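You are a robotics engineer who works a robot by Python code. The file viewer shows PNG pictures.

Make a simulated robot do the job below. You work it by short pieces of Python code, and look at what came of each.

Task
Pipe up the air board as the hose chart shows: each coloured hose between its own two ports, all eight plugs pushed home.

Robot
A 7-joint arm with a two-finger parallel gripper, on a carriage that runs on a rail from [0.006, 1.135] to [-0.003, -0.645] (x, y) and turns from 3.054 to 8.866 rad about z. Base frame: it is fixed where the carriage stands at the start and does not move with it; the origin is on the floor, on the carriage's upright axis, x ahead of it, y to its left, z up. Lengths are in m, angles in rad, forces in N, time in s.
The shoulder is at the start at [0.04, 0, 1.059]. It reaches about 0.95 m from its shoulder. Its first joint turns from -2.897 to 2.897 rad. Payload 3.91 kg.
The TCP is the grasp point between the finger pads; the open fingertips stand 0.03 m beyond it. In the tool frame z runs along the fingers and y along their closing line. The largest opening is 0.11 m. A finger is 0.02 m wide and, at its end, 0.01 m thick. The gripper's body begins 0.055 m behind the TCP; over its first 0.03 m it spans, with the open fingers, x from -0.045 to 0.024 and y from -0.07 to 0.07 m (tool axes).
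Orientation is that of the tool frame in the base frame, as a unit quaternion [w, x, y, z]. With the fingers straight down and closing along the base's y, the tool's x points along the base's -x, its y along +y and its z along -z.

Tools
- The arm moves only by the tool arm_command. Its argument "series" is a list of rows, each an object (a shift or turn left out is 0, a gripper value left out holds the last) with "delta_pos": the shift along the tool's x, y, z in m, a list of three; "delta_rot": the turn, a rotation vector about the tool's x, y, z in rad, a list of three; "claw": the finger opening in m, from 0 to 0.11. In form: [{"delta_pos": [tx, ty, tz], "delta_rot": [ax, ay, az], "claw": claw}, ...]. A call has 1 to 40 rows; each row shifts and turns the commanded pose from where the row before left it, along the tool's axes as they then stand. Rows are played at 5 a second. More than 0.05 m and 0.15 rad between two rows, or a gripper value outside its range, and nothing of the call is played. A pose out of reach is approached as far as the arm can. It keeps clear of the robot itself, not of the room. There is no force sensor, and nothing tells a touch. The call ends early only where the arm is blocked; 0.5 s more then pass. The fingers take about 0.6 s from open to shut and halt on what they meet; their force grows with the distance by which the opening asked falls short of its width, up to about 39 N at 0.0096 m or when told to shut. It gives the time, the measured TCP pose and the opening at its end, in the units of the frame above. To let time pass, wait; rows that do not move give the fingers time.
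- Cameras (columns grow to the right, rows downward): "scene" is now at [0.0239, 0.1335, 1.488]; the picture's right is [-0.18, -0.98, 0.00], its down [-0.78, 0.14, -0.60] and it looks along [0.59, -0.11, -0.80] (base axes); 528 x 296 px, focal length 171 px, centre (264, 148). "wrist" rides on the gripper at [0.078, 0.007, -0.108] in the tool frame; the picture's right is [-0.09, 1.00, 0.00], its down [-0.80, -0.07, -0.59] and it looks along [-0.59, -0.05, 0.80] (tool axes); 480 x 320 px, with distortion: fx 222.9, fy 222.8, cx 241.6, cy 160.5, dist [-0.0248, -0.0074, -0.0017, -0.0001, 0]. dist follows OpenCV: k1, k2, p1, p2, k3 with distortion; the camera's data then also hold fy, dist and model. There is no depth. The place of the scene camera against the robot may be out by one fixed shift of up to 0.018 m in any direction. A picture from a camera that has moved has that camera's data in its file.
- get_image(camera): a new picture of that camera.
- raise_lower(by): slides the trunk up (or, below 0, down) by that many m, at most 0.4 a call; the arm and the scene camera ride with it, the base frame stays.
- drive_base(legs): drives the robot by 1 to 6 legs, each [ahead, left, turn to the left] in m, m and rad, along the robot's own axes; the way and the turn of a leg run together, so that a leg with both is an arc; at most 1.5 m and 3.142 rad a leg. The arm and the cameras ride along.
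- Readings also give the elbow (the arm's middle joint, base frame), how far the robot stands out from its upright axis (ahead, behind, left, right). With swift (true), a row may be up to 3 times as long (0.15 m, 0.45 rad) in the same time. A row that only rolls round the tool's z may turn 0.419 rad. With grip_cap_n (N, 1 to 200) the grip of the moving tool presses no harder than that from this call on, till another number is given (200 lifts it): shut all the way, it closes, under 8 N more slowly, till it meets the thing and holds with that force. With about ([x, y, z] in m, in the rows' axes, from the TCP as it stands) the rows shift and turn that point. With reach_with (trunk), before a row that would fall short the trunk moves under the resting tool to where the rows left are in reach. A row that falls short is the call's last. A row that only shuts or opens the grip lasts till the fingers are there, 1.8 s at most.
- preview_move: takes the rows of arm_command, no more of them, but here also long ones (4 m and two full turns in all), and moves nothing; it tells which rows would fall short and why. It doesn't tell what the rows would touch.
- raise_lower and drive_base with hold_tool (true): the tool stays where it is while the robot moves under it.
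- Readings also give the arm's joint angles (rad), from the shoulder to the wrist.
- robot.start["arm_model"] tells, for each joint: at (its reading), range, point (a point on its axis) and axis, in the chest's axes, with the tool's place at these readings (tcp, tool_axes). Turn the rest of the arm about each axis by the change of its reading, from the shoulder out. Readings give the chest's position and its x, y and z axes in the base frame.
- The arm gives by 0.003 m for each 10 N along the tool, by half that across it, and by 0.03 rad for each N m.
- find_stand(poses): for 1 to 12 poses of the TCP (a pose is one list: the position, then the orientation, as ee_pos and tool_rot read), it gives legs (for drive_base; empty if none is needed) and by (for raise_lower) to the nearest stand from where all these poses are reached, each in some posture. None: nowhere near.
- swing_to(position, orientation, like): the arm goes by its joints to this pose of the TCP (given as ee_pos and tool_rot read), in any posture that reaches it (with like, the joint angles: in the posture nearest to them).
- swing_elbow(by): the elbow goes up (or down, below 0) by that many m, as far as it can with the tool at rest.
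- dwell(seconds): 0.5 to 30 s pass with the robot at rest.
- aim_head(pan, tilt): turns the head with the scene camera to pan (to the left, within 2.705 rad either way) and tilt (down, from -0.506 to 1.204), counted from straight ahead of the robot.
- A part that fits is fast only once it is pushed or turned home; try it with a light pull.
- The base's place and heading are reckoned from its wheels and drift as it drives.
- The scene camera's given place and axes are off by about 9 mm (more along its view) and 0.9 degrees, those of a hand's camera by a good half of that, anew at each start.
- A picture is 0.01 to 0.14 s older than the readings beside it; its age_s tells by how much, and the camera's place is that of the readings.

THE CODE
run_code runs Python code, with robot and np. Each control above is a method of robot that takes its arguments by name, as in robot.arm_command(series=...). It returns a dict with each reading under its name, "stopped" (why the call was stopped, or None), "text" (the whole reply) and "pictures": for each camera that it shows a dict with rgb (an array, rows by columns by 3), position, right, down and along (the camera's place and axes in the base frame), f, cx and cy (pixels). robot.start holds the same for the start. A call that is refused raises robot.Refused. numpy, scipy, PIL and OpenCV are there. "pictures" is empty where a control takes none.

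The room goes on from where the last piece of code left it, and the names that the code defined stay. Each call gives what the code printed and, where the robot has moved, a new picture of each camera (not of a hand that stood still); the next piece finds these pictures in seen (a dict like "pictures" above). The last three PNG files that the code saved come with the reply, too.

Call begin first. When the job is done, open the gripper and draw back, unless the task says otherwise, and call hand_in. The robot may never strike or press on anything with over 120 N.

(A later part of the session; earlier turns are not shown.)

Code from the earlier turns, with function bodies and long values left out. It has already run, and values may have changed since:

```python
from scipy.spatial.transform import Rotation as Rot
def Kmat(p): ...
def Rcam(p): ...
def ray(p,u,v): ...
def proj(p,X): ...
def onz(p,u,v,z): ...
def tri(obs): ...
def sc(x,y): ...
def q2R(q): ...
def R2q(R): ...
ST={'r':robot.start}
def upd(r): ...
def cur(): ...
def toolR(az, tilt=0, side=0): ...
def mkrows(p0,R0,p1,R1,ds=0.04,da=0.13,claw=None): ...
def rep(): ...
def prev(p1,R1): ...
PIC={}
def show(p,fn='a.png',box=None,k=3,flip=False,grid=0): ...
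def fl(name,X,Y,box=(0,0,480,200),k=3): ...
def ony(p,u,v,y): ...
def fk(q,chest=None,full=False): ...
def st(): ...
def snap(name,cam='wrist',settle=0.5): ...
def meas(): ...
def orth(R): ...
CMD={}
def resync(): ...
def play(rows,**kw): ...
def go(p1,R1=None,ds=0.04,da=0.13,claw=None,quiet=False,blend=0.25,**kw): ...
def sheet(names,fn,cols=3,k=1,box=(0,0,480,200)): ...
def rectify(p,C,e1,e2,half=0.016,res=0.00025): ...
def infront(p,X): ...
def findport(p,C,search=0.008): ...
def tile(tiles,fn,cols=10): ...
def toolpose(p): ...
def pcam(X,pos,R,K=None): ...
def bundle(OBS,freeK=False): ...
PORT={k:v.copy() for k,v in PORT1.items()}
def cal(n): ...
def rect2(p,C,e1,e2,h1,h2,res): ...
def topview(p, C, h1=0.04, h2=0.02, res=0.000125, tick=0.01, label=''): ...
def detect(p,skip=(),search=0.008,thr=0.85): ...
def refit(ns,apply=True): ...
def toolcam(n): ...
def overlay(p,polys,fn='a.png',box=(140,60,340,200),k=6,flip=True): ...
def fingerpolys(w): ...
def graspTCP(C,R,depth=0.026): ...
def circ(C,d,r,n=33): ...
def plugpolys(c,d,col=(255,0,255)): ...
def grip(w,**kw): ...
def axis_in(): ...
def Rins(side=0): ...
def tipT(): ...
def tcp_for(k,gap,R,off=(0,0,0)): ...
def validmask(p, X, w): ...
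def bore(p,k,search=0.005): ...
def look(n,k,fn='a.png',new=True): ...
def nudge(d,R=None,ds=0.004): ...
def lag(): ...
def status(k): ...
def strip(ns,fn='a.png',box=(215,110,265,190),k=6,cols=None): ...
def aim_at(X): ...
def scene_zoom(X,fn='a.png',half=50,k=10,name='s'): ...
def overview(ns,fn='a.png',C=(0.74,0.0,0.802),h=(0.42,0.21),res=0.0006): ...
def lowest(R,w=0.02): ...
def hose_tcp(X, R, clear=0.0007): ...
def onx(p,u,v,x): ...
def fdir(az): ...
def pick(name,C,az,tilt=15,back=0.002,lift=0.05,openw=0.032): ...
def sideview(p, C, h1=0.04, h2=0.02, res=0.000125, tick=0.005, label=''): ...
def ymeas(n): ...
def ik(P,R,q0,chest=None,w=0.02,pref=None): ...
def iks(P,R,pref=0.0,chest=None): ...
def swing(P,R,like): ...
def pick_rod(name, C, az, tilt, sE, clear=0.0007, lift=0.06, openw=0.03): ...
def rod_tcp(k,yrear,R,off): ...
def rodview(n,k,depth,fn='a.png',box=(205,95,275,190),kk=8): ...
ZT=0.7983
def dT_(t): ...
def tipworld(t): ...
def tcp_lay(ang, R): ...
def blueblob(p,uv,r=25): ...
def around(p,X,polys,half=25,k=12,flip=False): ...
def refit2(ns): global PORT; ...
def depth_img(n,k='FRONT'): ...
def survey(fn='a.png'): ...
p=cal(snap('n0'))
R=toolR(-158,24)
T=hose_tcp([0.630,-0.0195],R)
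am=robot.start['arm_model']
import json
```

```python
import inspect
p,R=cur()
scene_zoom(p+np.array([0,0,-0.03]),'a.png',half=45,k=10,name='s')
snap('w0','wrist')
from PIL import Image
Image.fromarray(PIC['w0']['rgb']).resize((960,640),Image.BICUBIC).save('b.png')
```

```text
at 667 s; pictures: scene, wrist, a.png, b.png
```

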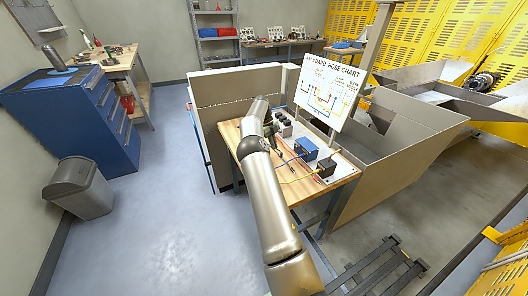

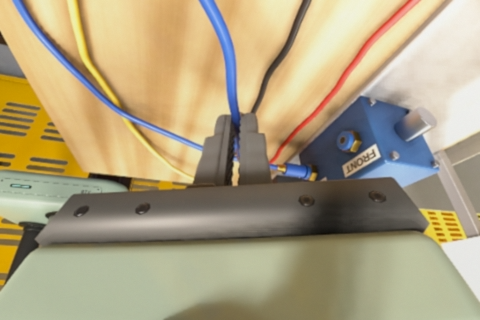

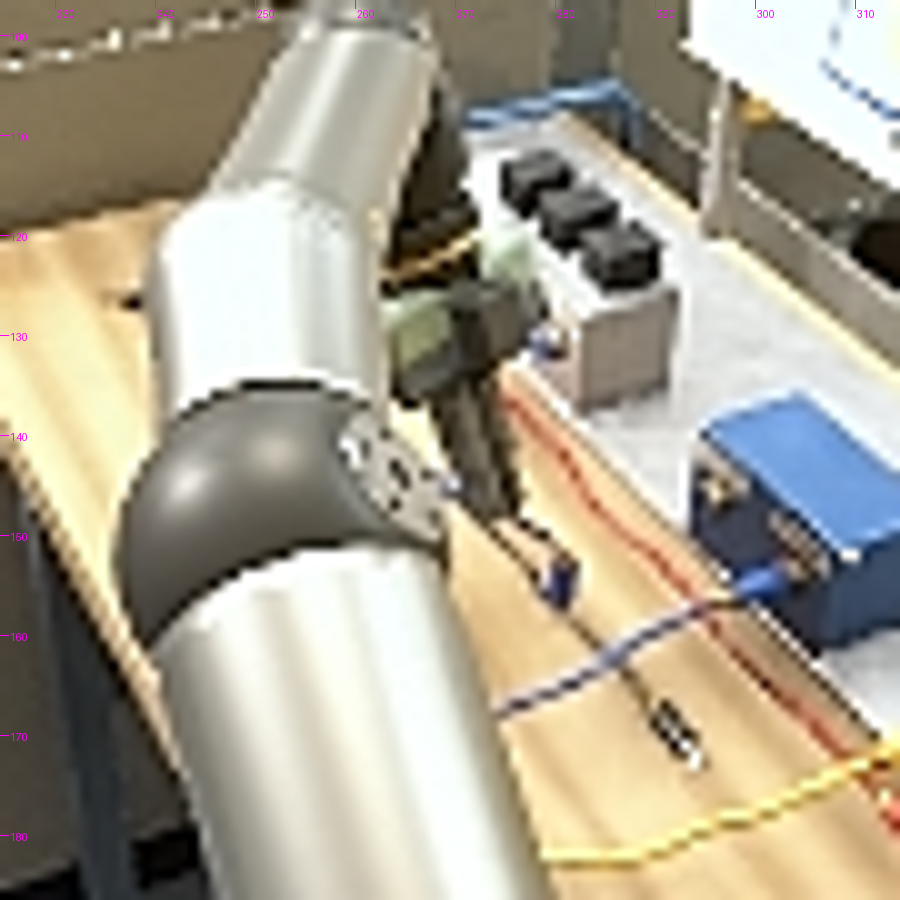

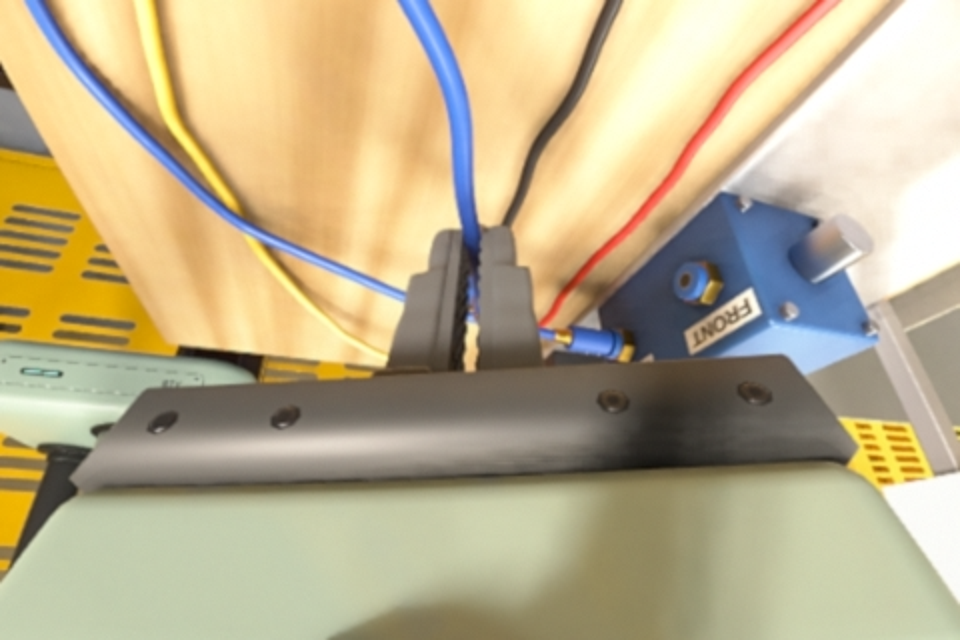

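```python
print(CMD['p'], ST['r']['joint angles'])
p0=CMD['p'].copy()
for sd in (25,-25):
    print(sd, prev(p0+[0,0,0.01],toolR(-158,24,sd)))
go(p0+[0,0,0.01],toolR(-158,24,-25),ds=0.02,da=0.08); snap('r1',settle=1.0)
scene_zoom(cur()[0]+np.array([0,0,-0.03]),'b.png',half=30,k=12,name='s1')
show(PIC['r1'],'a.png',box=(160,60,320,200),k=6,grid=20)
```

```text
[ 0.6326 -0.0081  0.9004] [0.063, 1.154, -0.84, 0.747, 0.405, 1.689, 2.157]
25 every row is in reach
-25 would fall short: row 2 (row 2: joint 6 at its end (1 is at the shoulder); short by 0.007 m and 0.209 rad; no clear posture reaches the last pose from here; it does with the tool turned by [-0.157, -0.489, -0.017] rad about the base axes; with reach_with the robot looks for a place from which the rows are in reach)
go err mm [-1.8  0.1 -4.2] deg [-11.47  -4.76  -0.01]
at 672 s; pictures: scene, wrist, b.png, a.png
```

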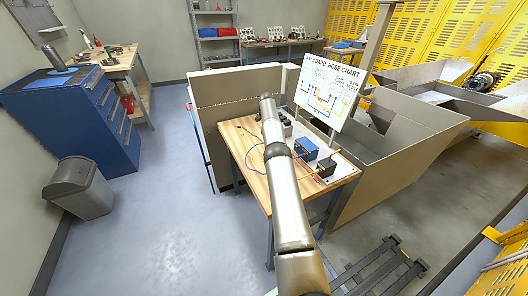

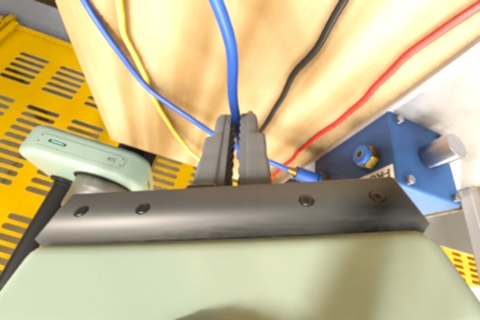

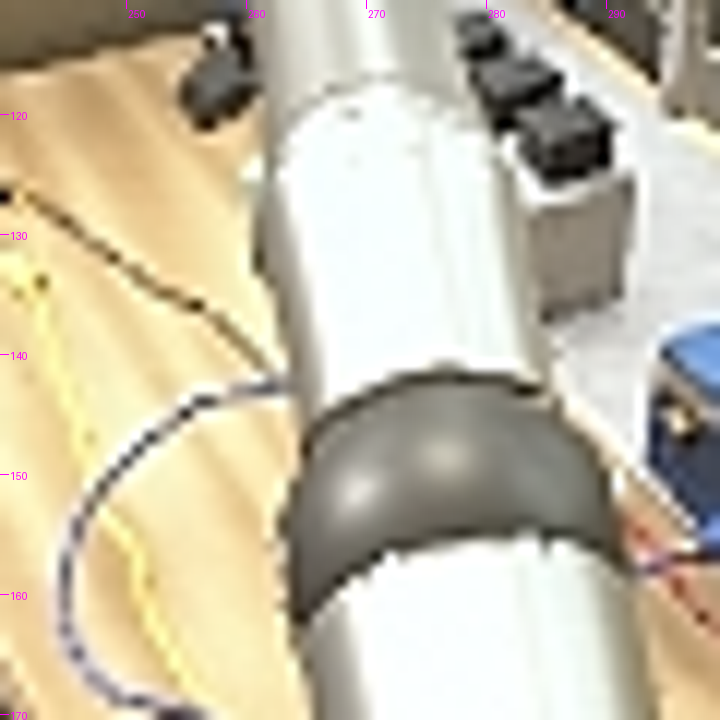

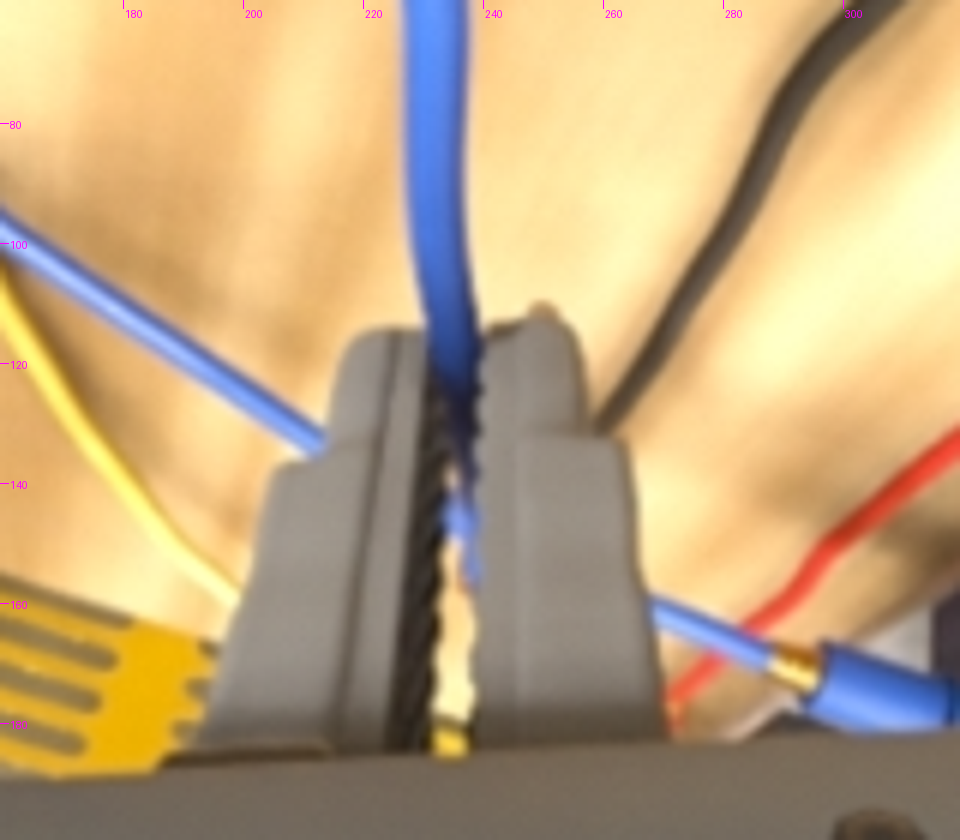

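```python
resync()
go(p0+[0,0,0.01],toolR(-158,24,0),ds=0.02,da=0.08)
print(prev(p0+[0,0,0.02],toolR(-158,24,35)))
go(p0+[0,0,0.02],toolR(-158,24,35),ds=0.02,da=0.08); snap('r2',settle=1.0)
scene_zoom(cur()[0]+np.array([0,0,-0.03]),'b.png',half=30,k=12,name='s2')
show(PIC['r2'],'a.png',box=(160,60,320,200),k=6,grid=20)
```

```text
go err mm [-0.4 -0.8  0.2] deg [ 0.04 -0.03 -0.01]
every row is in reach
go err mm [0.3 0.2 0. ] deg [-0.23 -0.07  0.18]
at 680 s; pictures: scene, wrist, b.png, a.png
```

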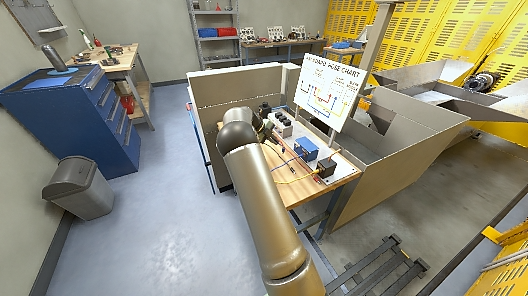

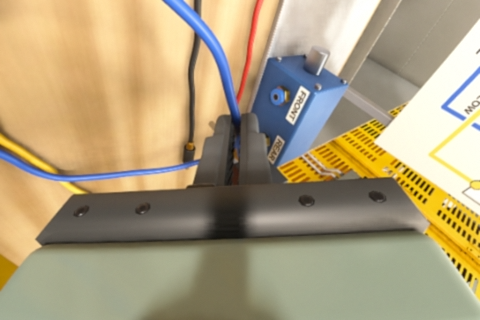

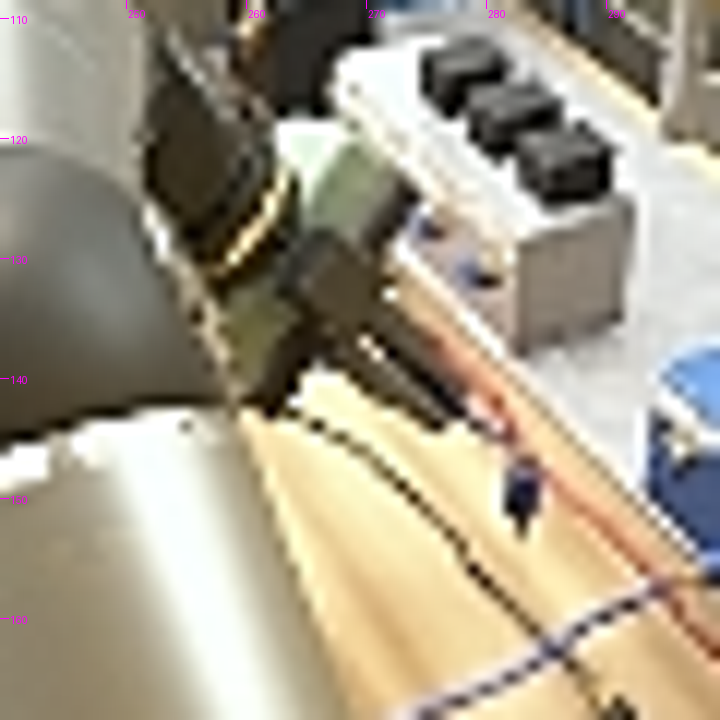

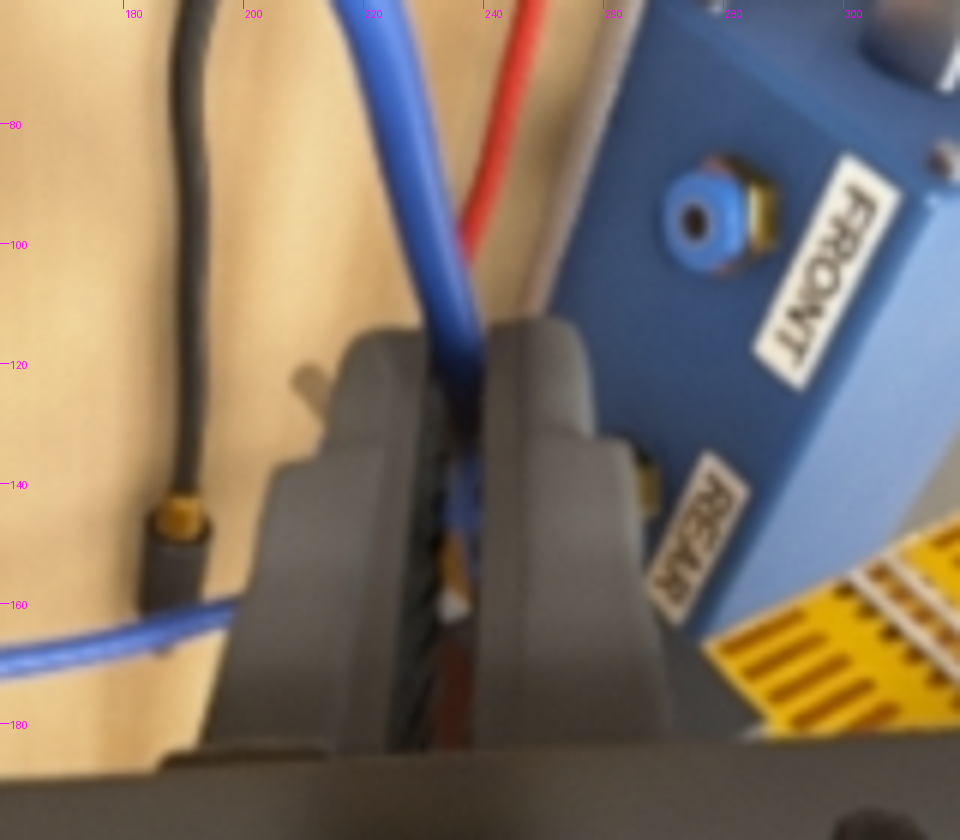

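```python
tc=toolcam('r2')
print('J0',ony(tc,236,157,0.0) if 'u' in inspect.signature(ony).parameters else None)
print(list(PIC.keys()))
```

```text
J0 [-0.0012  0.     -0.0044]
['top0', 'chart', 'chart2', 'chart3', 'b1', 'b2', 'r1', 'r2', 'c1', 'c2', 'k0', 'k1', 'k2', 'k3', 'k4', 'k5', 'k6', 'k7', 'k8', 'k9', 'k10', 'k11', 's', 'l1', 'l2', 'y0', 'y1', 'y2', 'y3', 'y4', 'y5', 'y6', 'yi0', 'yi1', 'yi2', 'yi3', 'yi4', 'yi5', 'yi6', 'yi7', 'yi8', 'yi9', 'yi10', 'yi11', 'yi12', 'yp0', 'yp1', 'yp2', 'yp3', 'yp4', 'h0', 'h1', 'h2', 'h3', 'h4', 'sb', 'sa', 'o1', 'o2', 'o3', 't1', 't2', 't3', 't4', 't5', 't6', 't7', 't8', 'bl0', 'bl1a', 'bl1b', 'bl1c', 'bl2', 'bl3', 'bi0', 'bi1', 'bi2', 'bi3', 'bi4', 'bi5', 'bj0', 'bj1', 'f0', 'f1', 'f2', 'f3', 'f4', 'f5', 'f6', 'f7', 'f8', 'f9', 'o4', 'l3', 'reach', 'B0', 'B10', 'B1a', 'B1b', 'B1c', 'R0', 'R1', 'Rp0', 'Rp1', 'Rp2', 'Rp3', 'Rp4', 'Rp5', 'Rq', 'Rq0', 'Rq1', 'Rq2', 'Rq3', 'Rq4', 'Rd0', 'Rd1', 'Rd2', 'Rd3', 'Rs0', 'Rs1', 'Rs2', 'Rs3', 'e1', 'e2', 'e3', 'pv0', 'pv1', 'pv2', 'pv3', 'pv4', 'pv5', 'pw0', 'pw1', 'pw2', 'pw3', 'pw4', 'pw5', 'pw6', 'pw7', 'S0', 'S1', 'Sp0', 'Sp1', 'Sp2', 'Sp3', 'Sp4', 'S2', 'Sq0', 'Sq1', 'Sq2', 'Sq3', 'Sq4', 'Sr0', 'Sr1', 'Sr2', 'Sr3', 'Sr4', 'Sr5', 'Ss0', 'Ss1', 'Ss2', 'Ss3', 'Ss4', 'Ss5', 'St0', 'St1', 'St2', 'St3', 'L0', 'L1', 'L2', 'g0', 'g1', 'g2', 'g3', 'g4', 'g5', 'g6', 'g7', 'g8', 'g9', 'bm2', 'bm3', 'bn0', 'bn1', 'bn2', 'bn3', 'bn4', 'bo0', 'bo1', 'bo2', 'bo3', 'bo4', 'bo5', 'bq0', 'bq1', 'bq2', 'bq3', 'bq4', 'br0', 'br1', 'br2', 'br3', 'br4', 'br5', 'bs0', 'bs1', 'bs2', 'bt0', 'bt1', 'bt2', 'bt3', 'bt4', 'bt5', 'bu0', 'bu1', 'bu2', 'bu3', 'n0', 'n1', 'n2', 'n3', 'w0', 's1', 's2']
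at 680 s; pictures: none, as the robot has not moved
```

```python
from scipy.optimize import least_squares
p=cal('r2')
def res(X): return np.r_[proj(p,X)[0]-[236,156],proj(p,X-[0,0,0.051])[0]-[210,122]]
s=least_squares(res,p['t']+p['Rt']@[-0.04,0,0.01]); print(s.fun.round(1), p['Rt'].T@(s.x-p['t']))
overview(['o1','o2','o3','o4'],'a.png',C=(0.74,0.0,0.801),h=(0.38,0.19),res=0.0005)
overview(['o1','o2','o3','o4'],'b.png',C=(0.96,-0.06,0.801),h=(0.16,0.16),res=0.0003)
```

```text
[ 1.  -0.9 -1.1  1. ] [-0.0483 -0.0058  0.0647]
at 680 s; pictures: a.png, b.png
```

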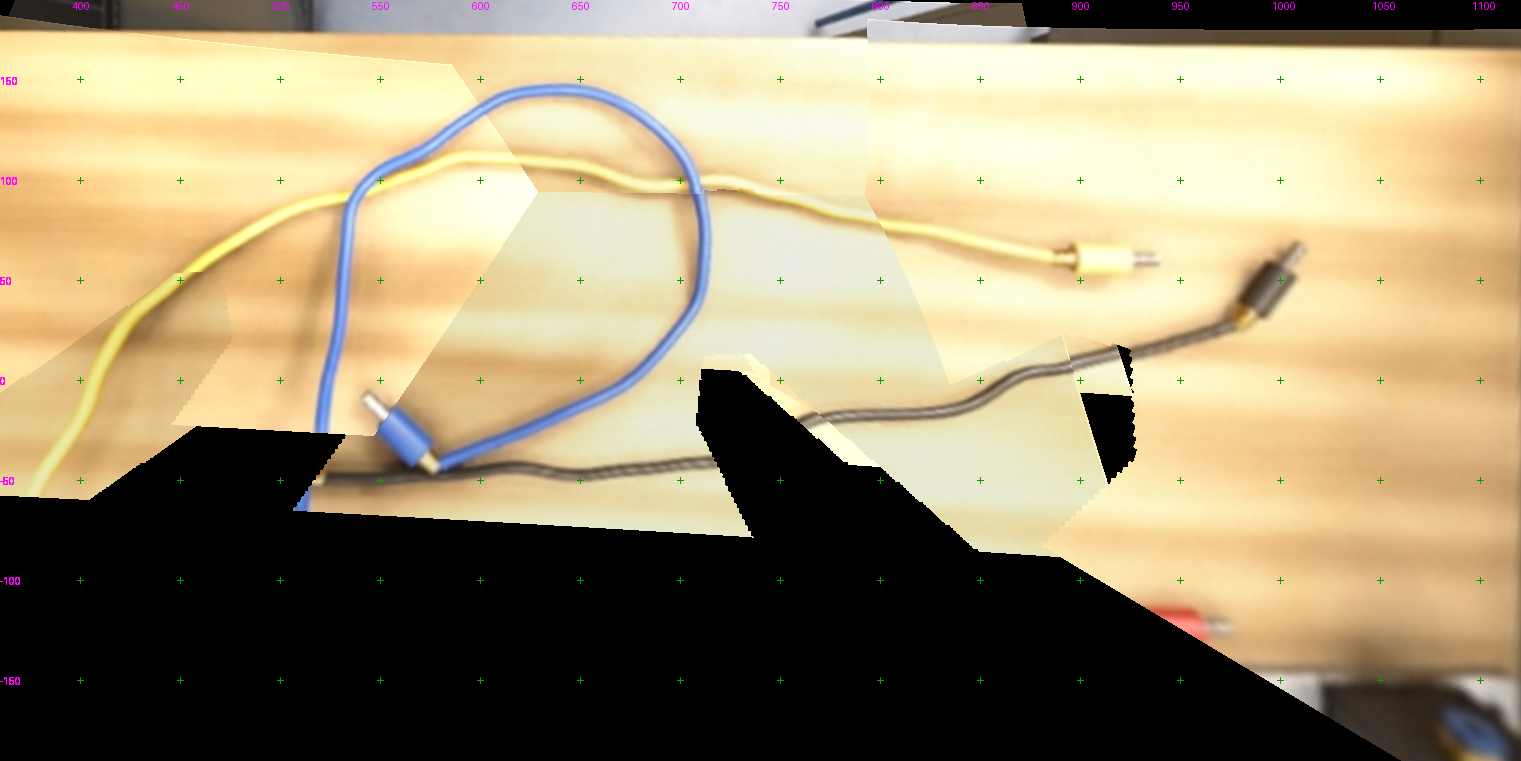

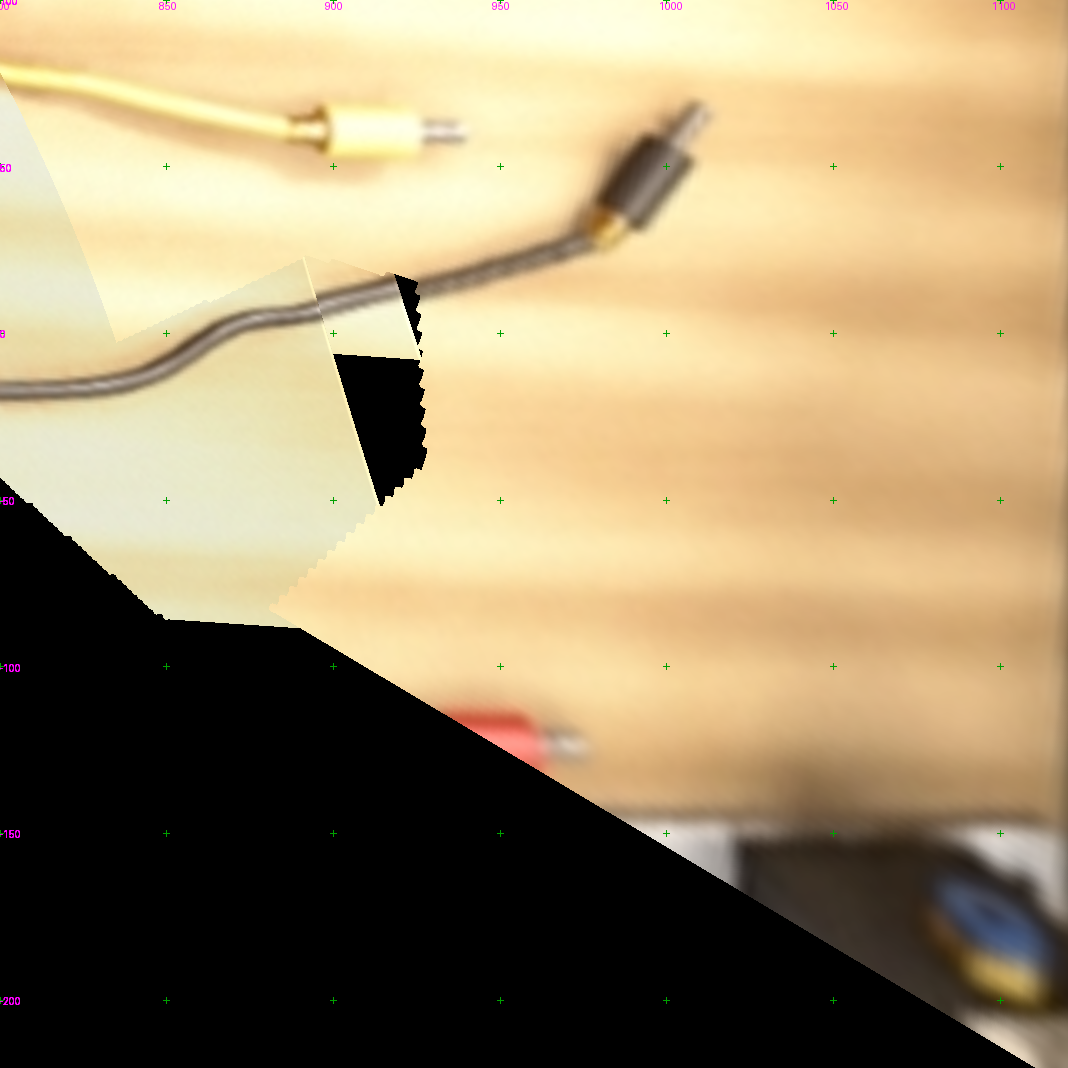

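```python
R0=toolR(-158,24,0)
go(p0+[0,0.005,0.005],R0,ds=0.02,da=0.08)
f=fdir(-158); J0t=np.array([-0.045,0,0.042])
J=CMD['p']+R0@J0t; print('J0',J)
tip=J.copy(); tip[2]=ZT+0.003
ims=[]
for i,th in enumerate((0,25,50,70,84)):
    t=np.radians(th); Jn=tip+0.052*(-np.sin(t)*f+np.cos(t)*np.array([0,0,1.]))
    T=Jn-R0@J0t; T[2]=max(T[2],ZT+0.004-lowest(R0))
    go(T,R0,ds=0.008,quiet=True); snap('d%d'%i); print(T.round(4))
    ims.append(show(PIC['d%d'%i],'a.png',box=(170,20,310,190),k=3))
tile(ims,'a.png',5)
scene_zoom(cur()[0]+np.array([-0.03,0,-0.03]),'b.png',half=25,k=14,name='s2')
```

```text
go err mm [ 0.3 -0.4 -0.1] deg [ 0.13 -0.07 -0.18]
J0 [ 0.5787 -0.025   0.8853]
[ 0.6327 -0.0032  0.8734]
[0.6531 0.005  0.8685]
[0.6696 0.0117 0.8548]
go err mm [-4.7 -1.2  4. ] deg [ 0.06  0.03 -0.21]
[0.678  0.0151 0.8392]
go err mm [-6.2 -1.5  9. ] deg [-0.08 -0.08 -0.19]
[0.6806 0.0161 0.8338]
at 690 s; pictures: scene, wrist, b.png
```

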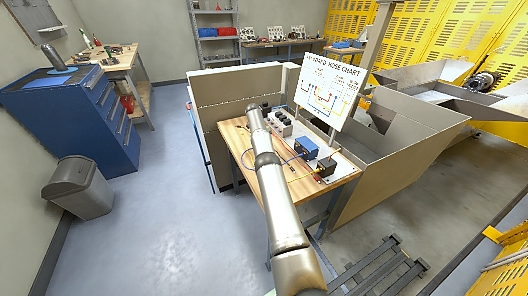

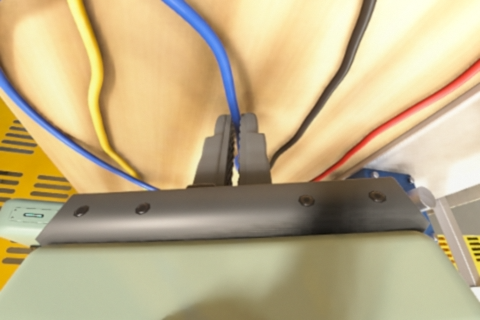

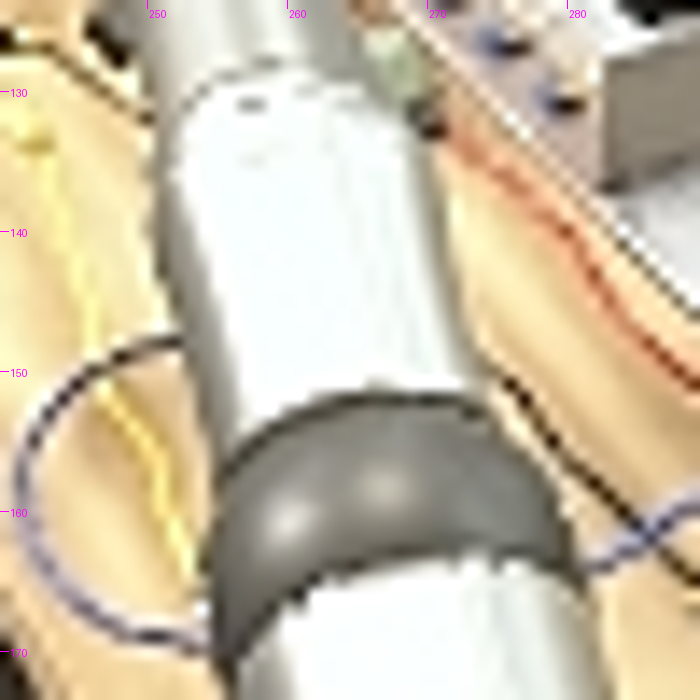

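```python
print(ST['r']['text'])
print(CMD['p'],meas()[0])
tile([show(PIC['d%d'%i],'c.png',box=(170,20,310,190),k=3) for i in range(5)],'a.png',5)
for i in range(5): print(PIC['d%d'%i]['tcp'],PIC['d%d'%i]['q'])
```

```text
time_s: 690.2
ee_pos: [0.6768, 0.0195, 0.8426]
tool_rot: [0.041, 0.96, 0.188, -0.203]
grip_width: 0.0048
joint angles: [0.272, 1.379, -0.168, 0.218, -0.108, 1.868, 2.419]
elbow: [0.4084, 0.1508, 1.0]
trunk travel left (down, up): [-0.41, 0.18]
robot x, y, heading: [-0.0005, 0.2588, 0.01]
stands out: [0.814, 0.209, 1.092, 1.111]
chest position: [0.0005, 0.2549, 0.9655]
chest axes: [[0.9999, 0.0104, 0.0], [-0.0104, 0.9999, 0.0], [0.0, 0.0, 1.0]]
head pan, tilt: [-0.494, 0.698]
[0.6791 0.0158 0.836 ] [0.6743 0.0145 0.8428]
[0.6331 0.001  0.8712] [0.23, 1.065, -0.265, 0.805, -0.056, 1.593, 2.377]
[0.6551 0.01   0.8665] [0.232, 1.157, -0.258, 0.63, -0.047, 1.677, 2.382]
[0.6708 0.0158 0.8532] [0.246, 1.283, -0.253, 0.405, -0.037, 1.777, 2.396]
[0.6749 0.0184 0.8428] [0.274, 1.377, -0.168, 0.218, -0.108, 1.869, 2.417]
[0.6768 0.0195 0.8425] [0.272, 1.379, -0.168, 0.218, -0.108, 1.868, 2.419]
at 690 s; pictures: c.png
```

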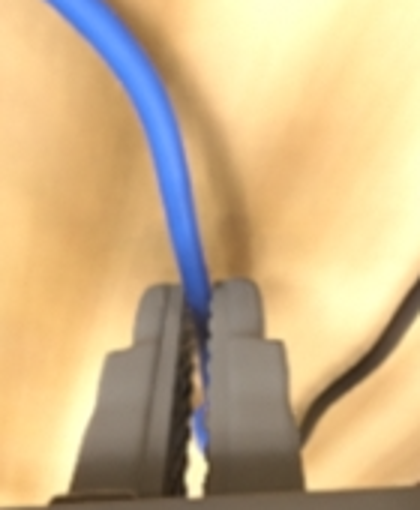

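```python
resync()
def st(tag=''):
    p,R=meas(); print(tag,'p',p.round(4),'lag mm',((p-CMD['p'])*1000).round(1),'rot',np.degrees(Rot.from_matrix(R@CMD['R'].T).as_rotvec()).round(2),'w',ST['r']['grip_width'])
R1=toolR(-158,0,0)
Jn=np.array([0.625,-0.005,ZT+0.016])
go(Jn-R1@J0t,R1,ds=0.008,da=0.06); snap('d0'); st()
for i in range(1,6):
    nudge([0,0,-0.004]); snap('d%d'%i); st(i)
tile([show(PIC['d%d'%i],'c.png',box=(170,0,310,190),k=3) for i in range(6)],'a.png',6)
scene_zoom(cur()[0]+np.array([-0.03,0,-0.03]),'b.png',half=25,k=14,name='s2')
```

```text
go err mm [-0.8 -1.   0.1] deg [-0.1   0.01  0.3 ]
 p [0.666  0.0118 0.8565] lag mm [-0.5  0.2  0.2] rot [-0.06  0.04  0.3 ] w 0.0048
1 p [0.6648 0.0108 0.8536] lag mm [-1.7 -0.8  1.3] rot [-0.08  0.01  0.25] w 0.0048
2 p [0.665  0.0113 0.8487] lag mm [-1.5 -0.3  0.4] rot [-0.09  0.09  0.27] w 0.0048
3 p [0.6653 0.0125 0.8445] lag mm [-1.2  0.9  0.2] rot [-0.15  0.09  0.34] w 0.0048
4 p [0.6652 0.0118 0.841 ] lag mm [-1.3  0.2  0.7] rot [-0.22  0.11  0.29] w 0.0048
5 p [0.6647 0.0111 0.8372] lag mm [-1.9 -0.5  0.9] rot [-0.16  0.09  0.25] w 0.0048
at 705 s; pictures: scene, wrist, c.png, b.png
```

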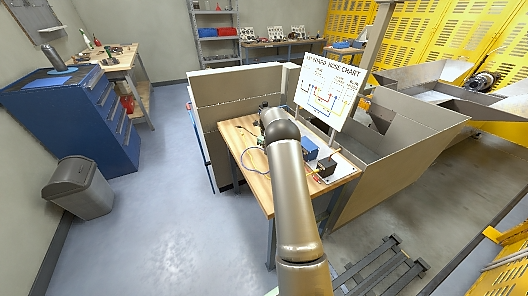

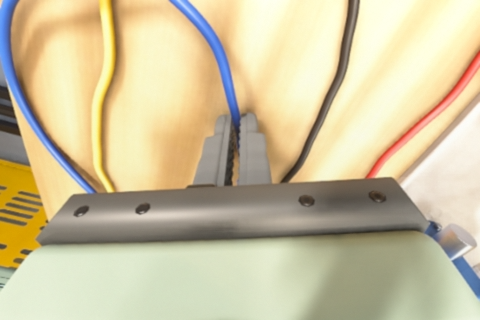

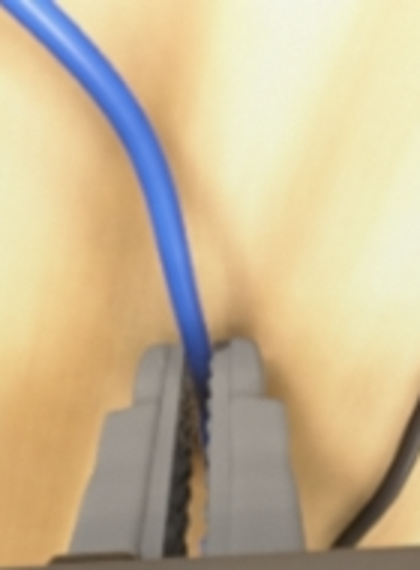

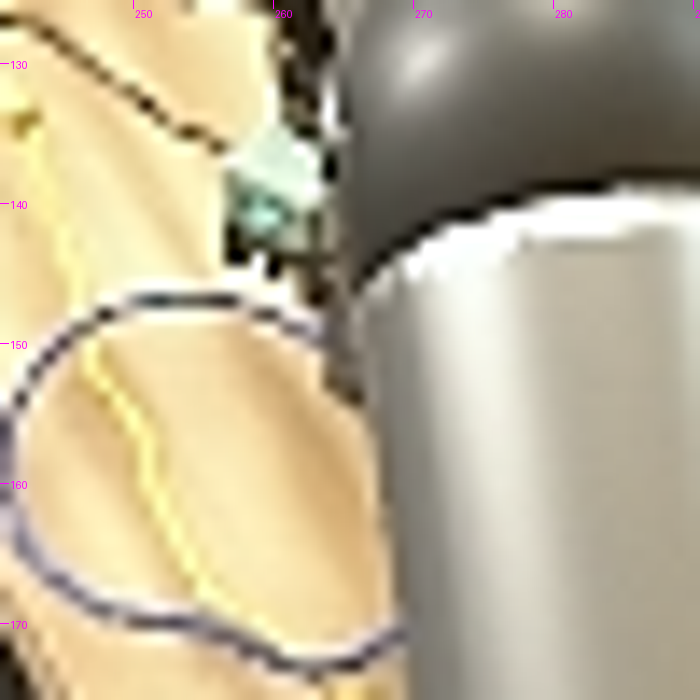

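```python
tile([show(PIC['d%d'%i],'c.png',box=(200,30,270,190),k=4) for i in range(6)],'a.png',6)
```

```text
at 705 s; pictures: c.png, a.png
```

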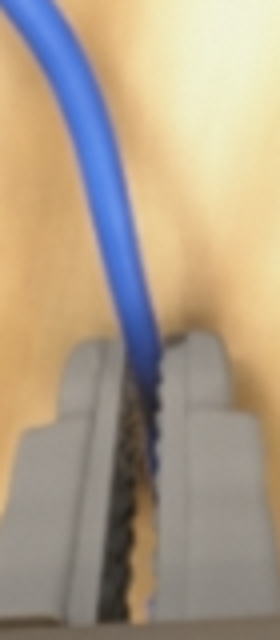

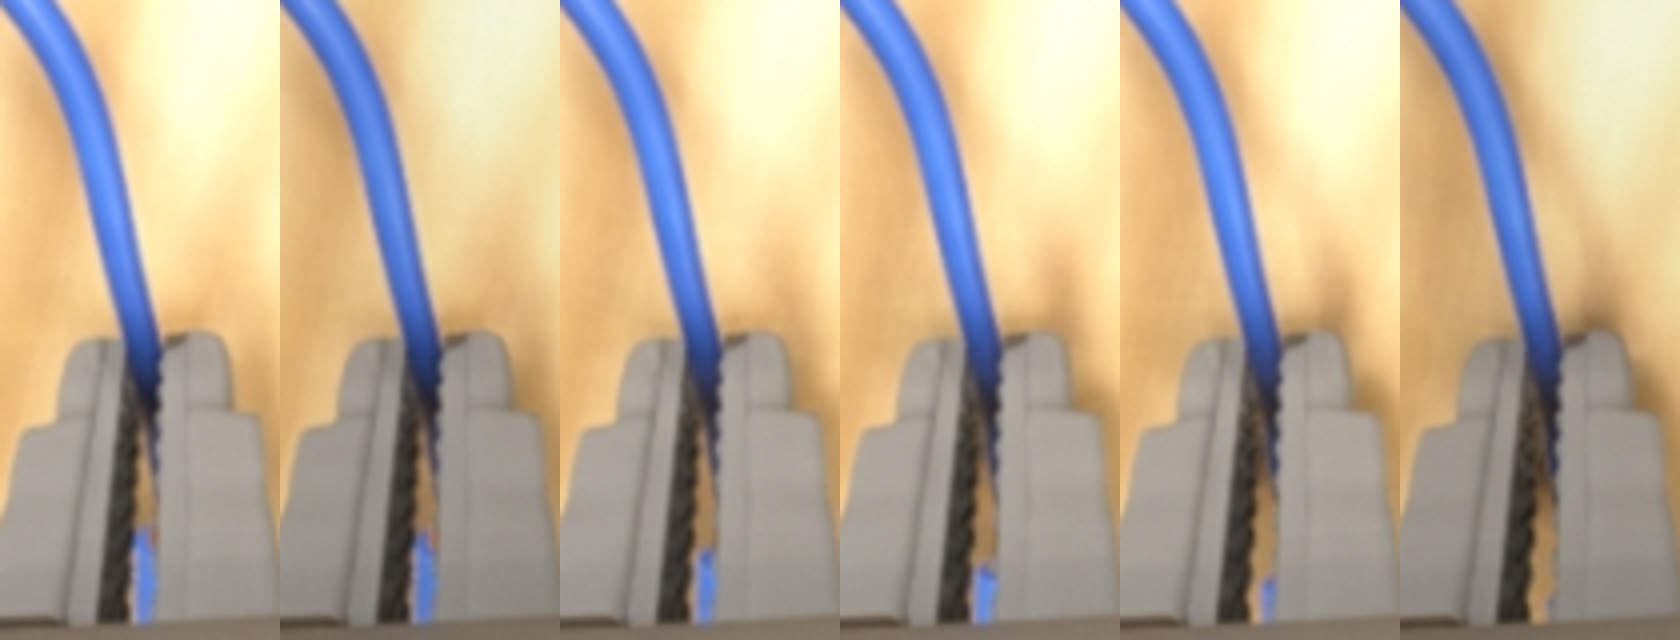

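```python
nudge([0.008,0.012,0.020]); snap('d6')
tile([show(PIC[n],'c.png',box=(190,10,280,190),k=4) for n in ('d0','d5','d6')],'a.png',3)
R2=toolR(-160,0,0)
T=np.array([0.69,0.035,ZT+0.002-lowest(R2)])
print(prev(T,R2))
go(T+[0,0,0.012],R2,ds=0.008); go(T,R2,ds=0.004)
grip(0.008); robot.dwell(seconds=0.5); grip(0.025); snap('d7')
go(T+[0,0,0.10],R2,ds=0.02); snap('d8')
```

```text
every row is in reach
go err mm [-0.6  2.3 -0.1] deg [-0.16  0.08  0.51]
go err mm [-1.4  1.3  3.4] deg [-0.35  0.13  0.02]
go err mm [ 0.6 -0.2 -3.4] deg [0.02 0.   0.03]
at 715 s; pictures: scene, wrist, c.png, a.png
```

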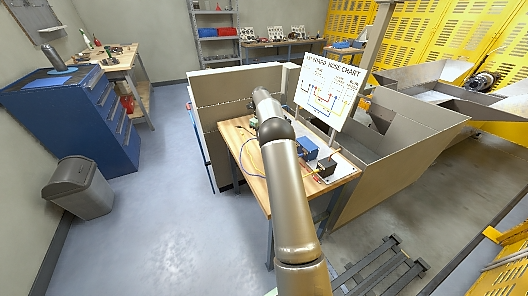

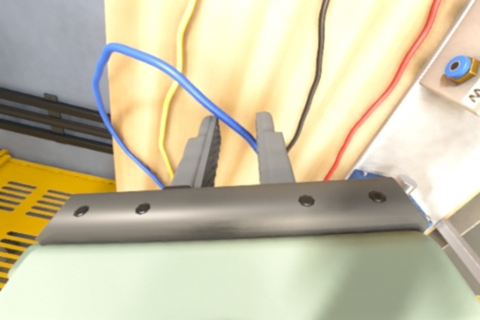

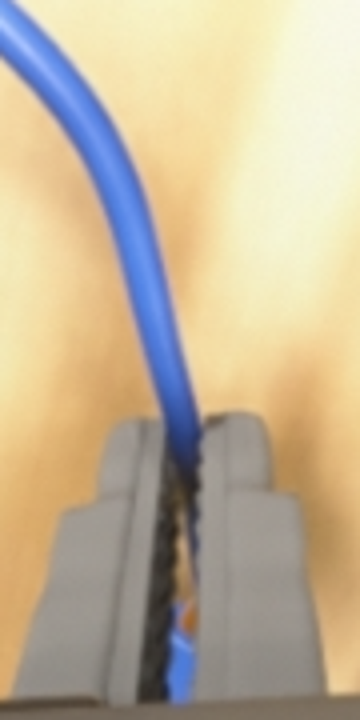

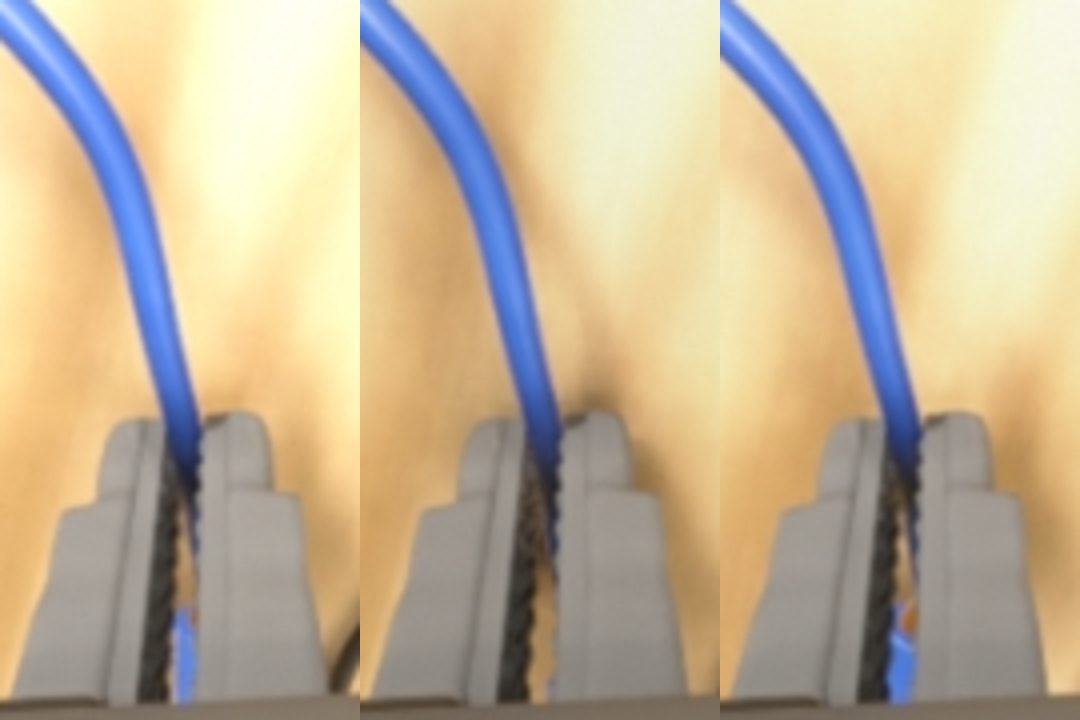

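```python
resync()
go([0.66,0.05,1.05],toolR(-120,-5),claw=0.11,quiet=True)
go([0.50,0.05,1.08],toolR(-90,-5),claw=0.11,quiet=True); snap('o1')
go([0.62,0.03,1.08],toolR(-90,-5,10),quiet=True); snap('o2')
go([0.60,-0.06,1.06],toolR(-90,-5,10),quiet=True); snap('o5')
go([0.74,0.0,1.06],toolR(-90,-5,25),quiet=True); snap('o3')
overview(['o1','o2','o3','o5'],'a.png',C=(0.70,0.03,0.801),h=(0.38,0.23),res=0.0005)
```

```text
go err mm [0.1 3.4 2.1] deg [ 0.05 -0.02  0.06]
at 727 s; pictures: scene, wrist, a.png
```

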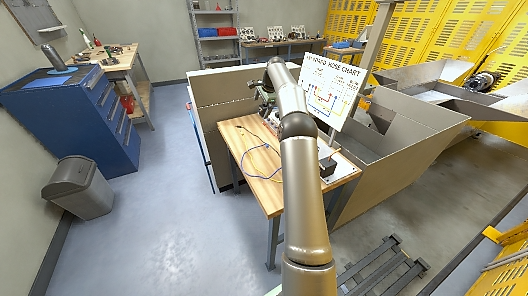

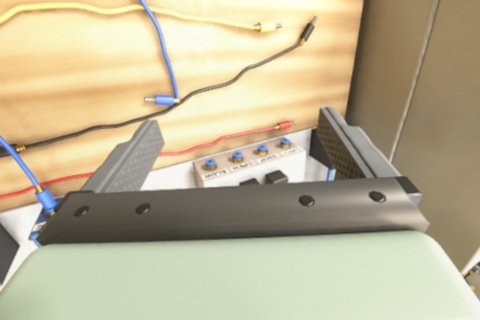

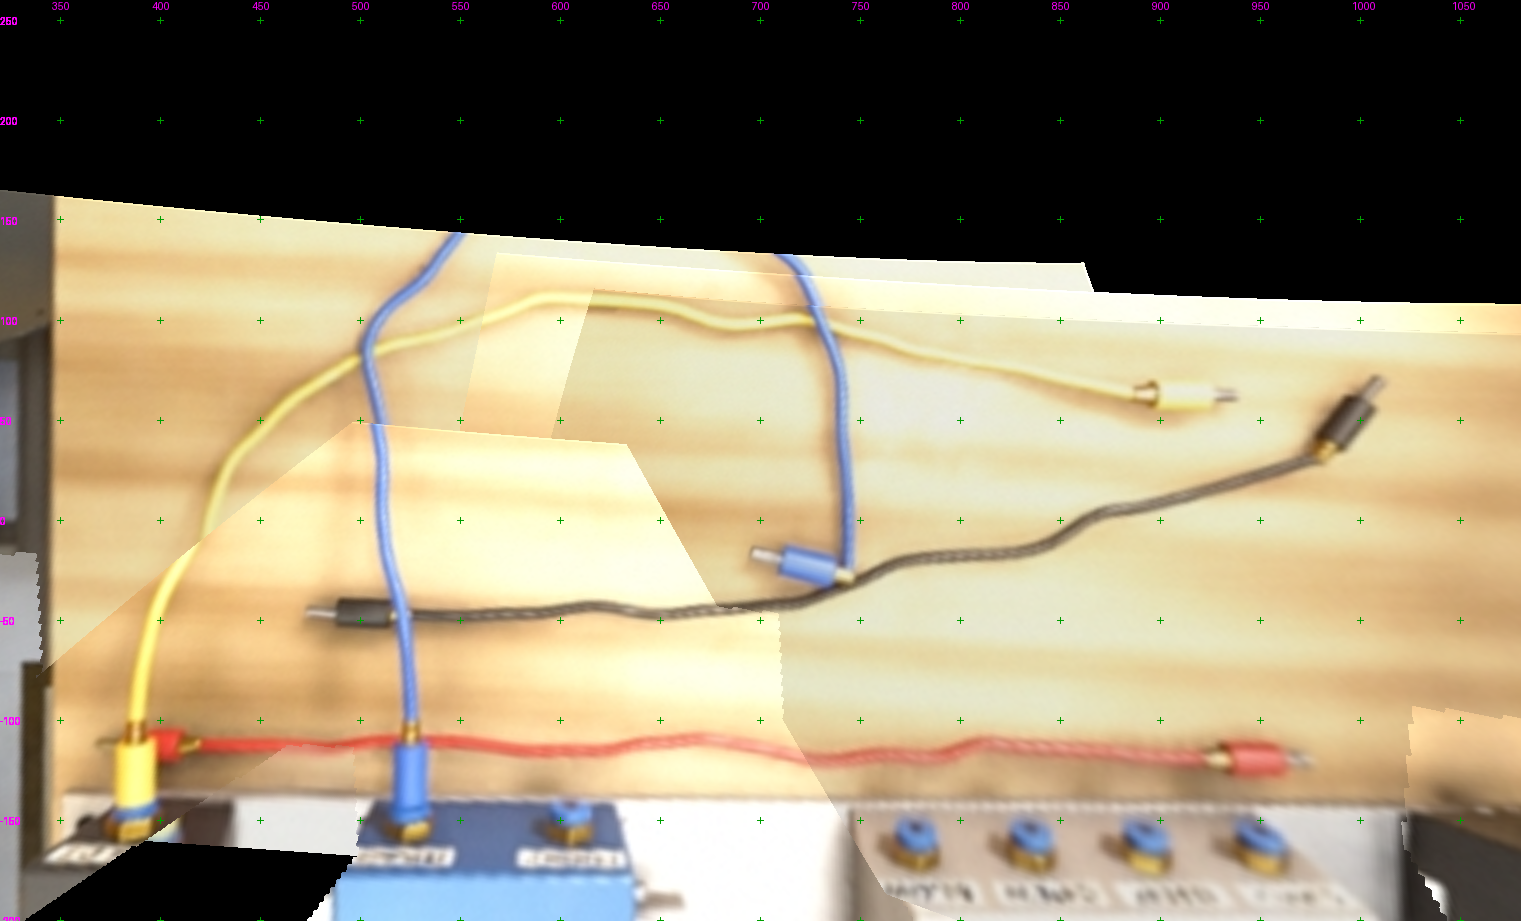

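```python
go([0.58,0.06,1.06],toolR(-90,-5),quiet=True)
r=upd(robot.drive_base(legs=[[0,-0.29,0]],hold_tool=True)); print(r['text']); resync()
```

```text
time_s: 734.1
ee_pos: [0.5813, 0.0667, 1.0617]
tool_rot: [-0.03, 0.705, 0.708, 0.033]
grip_width: 0.1097
joint angles: [0.059, 0.417, 0.284, 1.358, -0.03, 1.358, 1.782]
elbow: [0.225, -0.0319, 1.2957]
trunk travel left (down, up): [-0.409, 0.181]
robot x, y, heading: [0.0035, -0.034, 0.01]
stands out: [0.651, 0.209, 1.379, 0.824]
chest position: [0.0001, -0.0316, 0.9631]
chest axes: [[1.0, 0.0088, 0.0], [-0.0088, 1.0, 0.0003], [0.0, -0.0003, 1.0]]
head pan, tilt: [-0.494, 0.698]
at 734 s; pictures: scene, wrist
```

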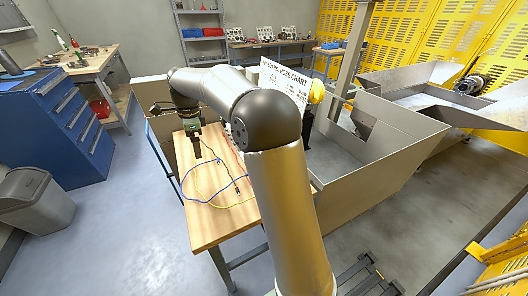

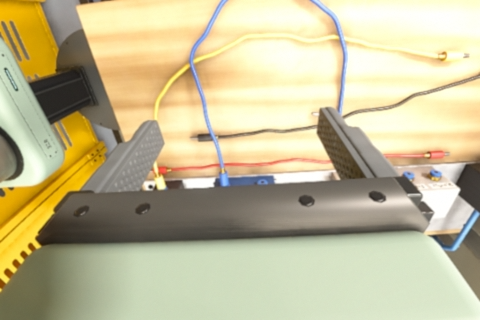

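```python
for j4 in (0.035,0.1,0.15,0.2,0.218,0.26,0.3,0.4):
    q=np.array([0,1.0,0,j4,0,0,0]); _,_,P=fk(q,full=True); print(j4,np.linalg.norm(P[5]-P[1]).round(4),end=' | ')
print()
for n in ('g0','g1','g2','g3','g4','g5','f0','f1','f2','f3','l3','reach','e1','e2','e3'): print(n,PIC[n]['tcp'].round(3),Rot.from_matrix(PIC[n]['R']).as_rotvec().round(2),PIC[n]['R'][:,2].round(2),PIC[n]['chest'])
views=[([0.66,-0.02,0.90],toolR(-90,10)),([0.72,-0.07,0.93],toolR(-90,-5)),([0.86,-0.03,0.90],toolR(-90,10,35)),([0.90,-0.07,0.93],toolR(-90,-5,50))]
for P,R in views: print(prev(P,R))
```

```text
0.035 0.7413 | 0.1 0.7429 | 0.15 0.7436 | 0.2 0.7439 | 0.218 0.7439 | 0.26 0.7436 | 0.3 0.743 | 0.4 0.7403 | 
g0 [0.45  0.422 0.799] [-2.98 -0.26 -0.8 ] [ 0.49  0.08 -0.87] [0.0031, 0.5173, 0.9703]
g1 [0.383 0.355 0.621] [ 2.72 -0.47  1.19] [ 0.69 -0.25 -0.68] [0.0036, 0.7149, 0.8697]
g2 [0.404 0.275 0.561] [ 2.72 -0.47  1.19] [ 0.69 -0.25 -0.68] [0.0036, 0.7149, 0.8697]
g3 [0.448 0.285 0.49 ] [ 2.47 -0.43  1.57] [ 0.85 -0.3  -0.43] [0.0036, 0.7149, 0.8697]
g4 [0.429 0.228 0.489] [ 2.47 -0.42  1.57] [ 0.85 -0.3  -0.43] [0.0036, 0.7149, 0.8697]
g5 [0.483 0.244 0.49 ] [ 2.72 -0.48  1.18] [ 0.69 -0.25 -0.68] [0.0036, 0.7149, 0.8697]
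f0 [ 0.416 -0.087  0.872] [ 2.09  2.08 -0.27] [-0.   -0.26 -0.97] [0.0011, 0.2486, 1.0593]
f1 [ 0.415 -0.087  0.872] [ 2.09  2.08 -0.28] [-0.   -0.26 -0.97] [0.0011, 0.2486, 1.0593]
f2 [ 0.415 -0.087  0.872] [ 2.09  2.08 -0.27] [-0.   -0.25 -0.97] [0.001, 0.2488, 1.0593]
f3 [ 0.415 -0.088  0.874] [ 2.09  2.08 -0.27] [-0.   -0.25 -0.97] [0.001, 0.2489, 1.0593]
l3 [ 0.572 -0.037  0.899] [ 1.86  1.88 -0.59] [ 0.01 -0.57 -0.82] [0.0014, 0.2536, 0.9699]
reach [ 0.986 -0.018  0.97 ] [1.2  1.21 1.22] [1.   0.01 0.  ] [-0.0008, -0.0193, 0.9713]
e1 [ 0.69  -0.069  0.902] [-2.19 -2.19 -0.05] [-0.    0.05 -1.  ] [-0.0009, -0.0187, 0.9689]
e2 [ 0.691 -0.039  0.88 ] [ 1.93  1.93 -0.51] [ 0.   -0.5  -0.87] [-0.0009, -0.0187, 0.9689]
e3 [ 0.66  -0.078  0.901] [2.22 2.22 0.01] [ 0.01  0.   -1.  ] [-0.0009, -0.0187, 0.9688]
every row is in reach
every row is in reach
every row is in reach
every row is in reach
at 734 s; pictures: scene, wrist
```

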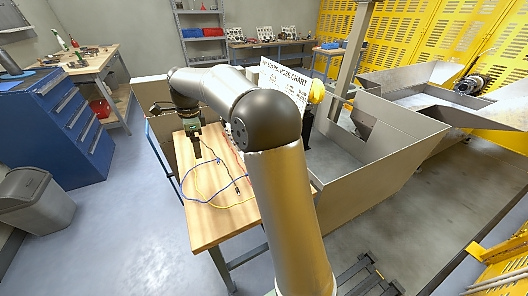

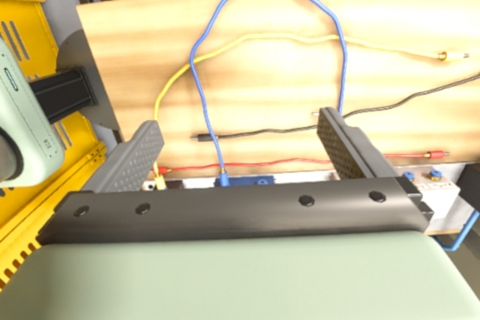

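```python
grip(0.0)
views=[([0.66,-0.02,0.90],toolR(-90,10)),([0.72,-0.07,0.93],toolR(-90,-5)),([0.86,-0.03,0.90],toolR(-90,10,35)),([0.90,-0.06,0.93],toolR(-90,-5,50)),([0.93,-0.02,0.91],toolR(-90,10,62))]
ns=[]
for i,(P,R) in enumerate(views):
    t=prev(P,R)
    if 'every row' not in t: print(i,t); continue
    go(P,R,quiet=True); snap('v%d'%i); ns.append('v%d'%i)
refit(ns); print({k:v.round(4).tolist() for k,v in PORT.items()})
tile([Image.fromarray(PIC[n]['rgb'][:200]).resize((960,400),Image.BICUBIC).rotate(180) for n in ns],'a.png',2)
```

```text
refit [('v0', 'GRIP'), ('v1', 'FRONT')] shift mm [ 2.2  1.4 -0.3] yaw deg 0.15 cost 0.4
{'INLET': [0.4136, -0.1216, 0.8488], 'REAR': [0.534, -0.1228, 0.8488], 'FRONT': [0.6039, -0.123, 0.8489], 'BLOW': [0.7692, -0.1252, 0.8486], 'OPEN': [0.8192, -0.1254, 0.8487], 'GRIP': [0.8691, -0.1259, 0.8487], 'SUPPLY': [0.9191, -0.1264, 0.8487], 'OUT': [1.0491, -0.1277, 0.8486]}
at 744 s; pictures: scene, wrist, a.png
```

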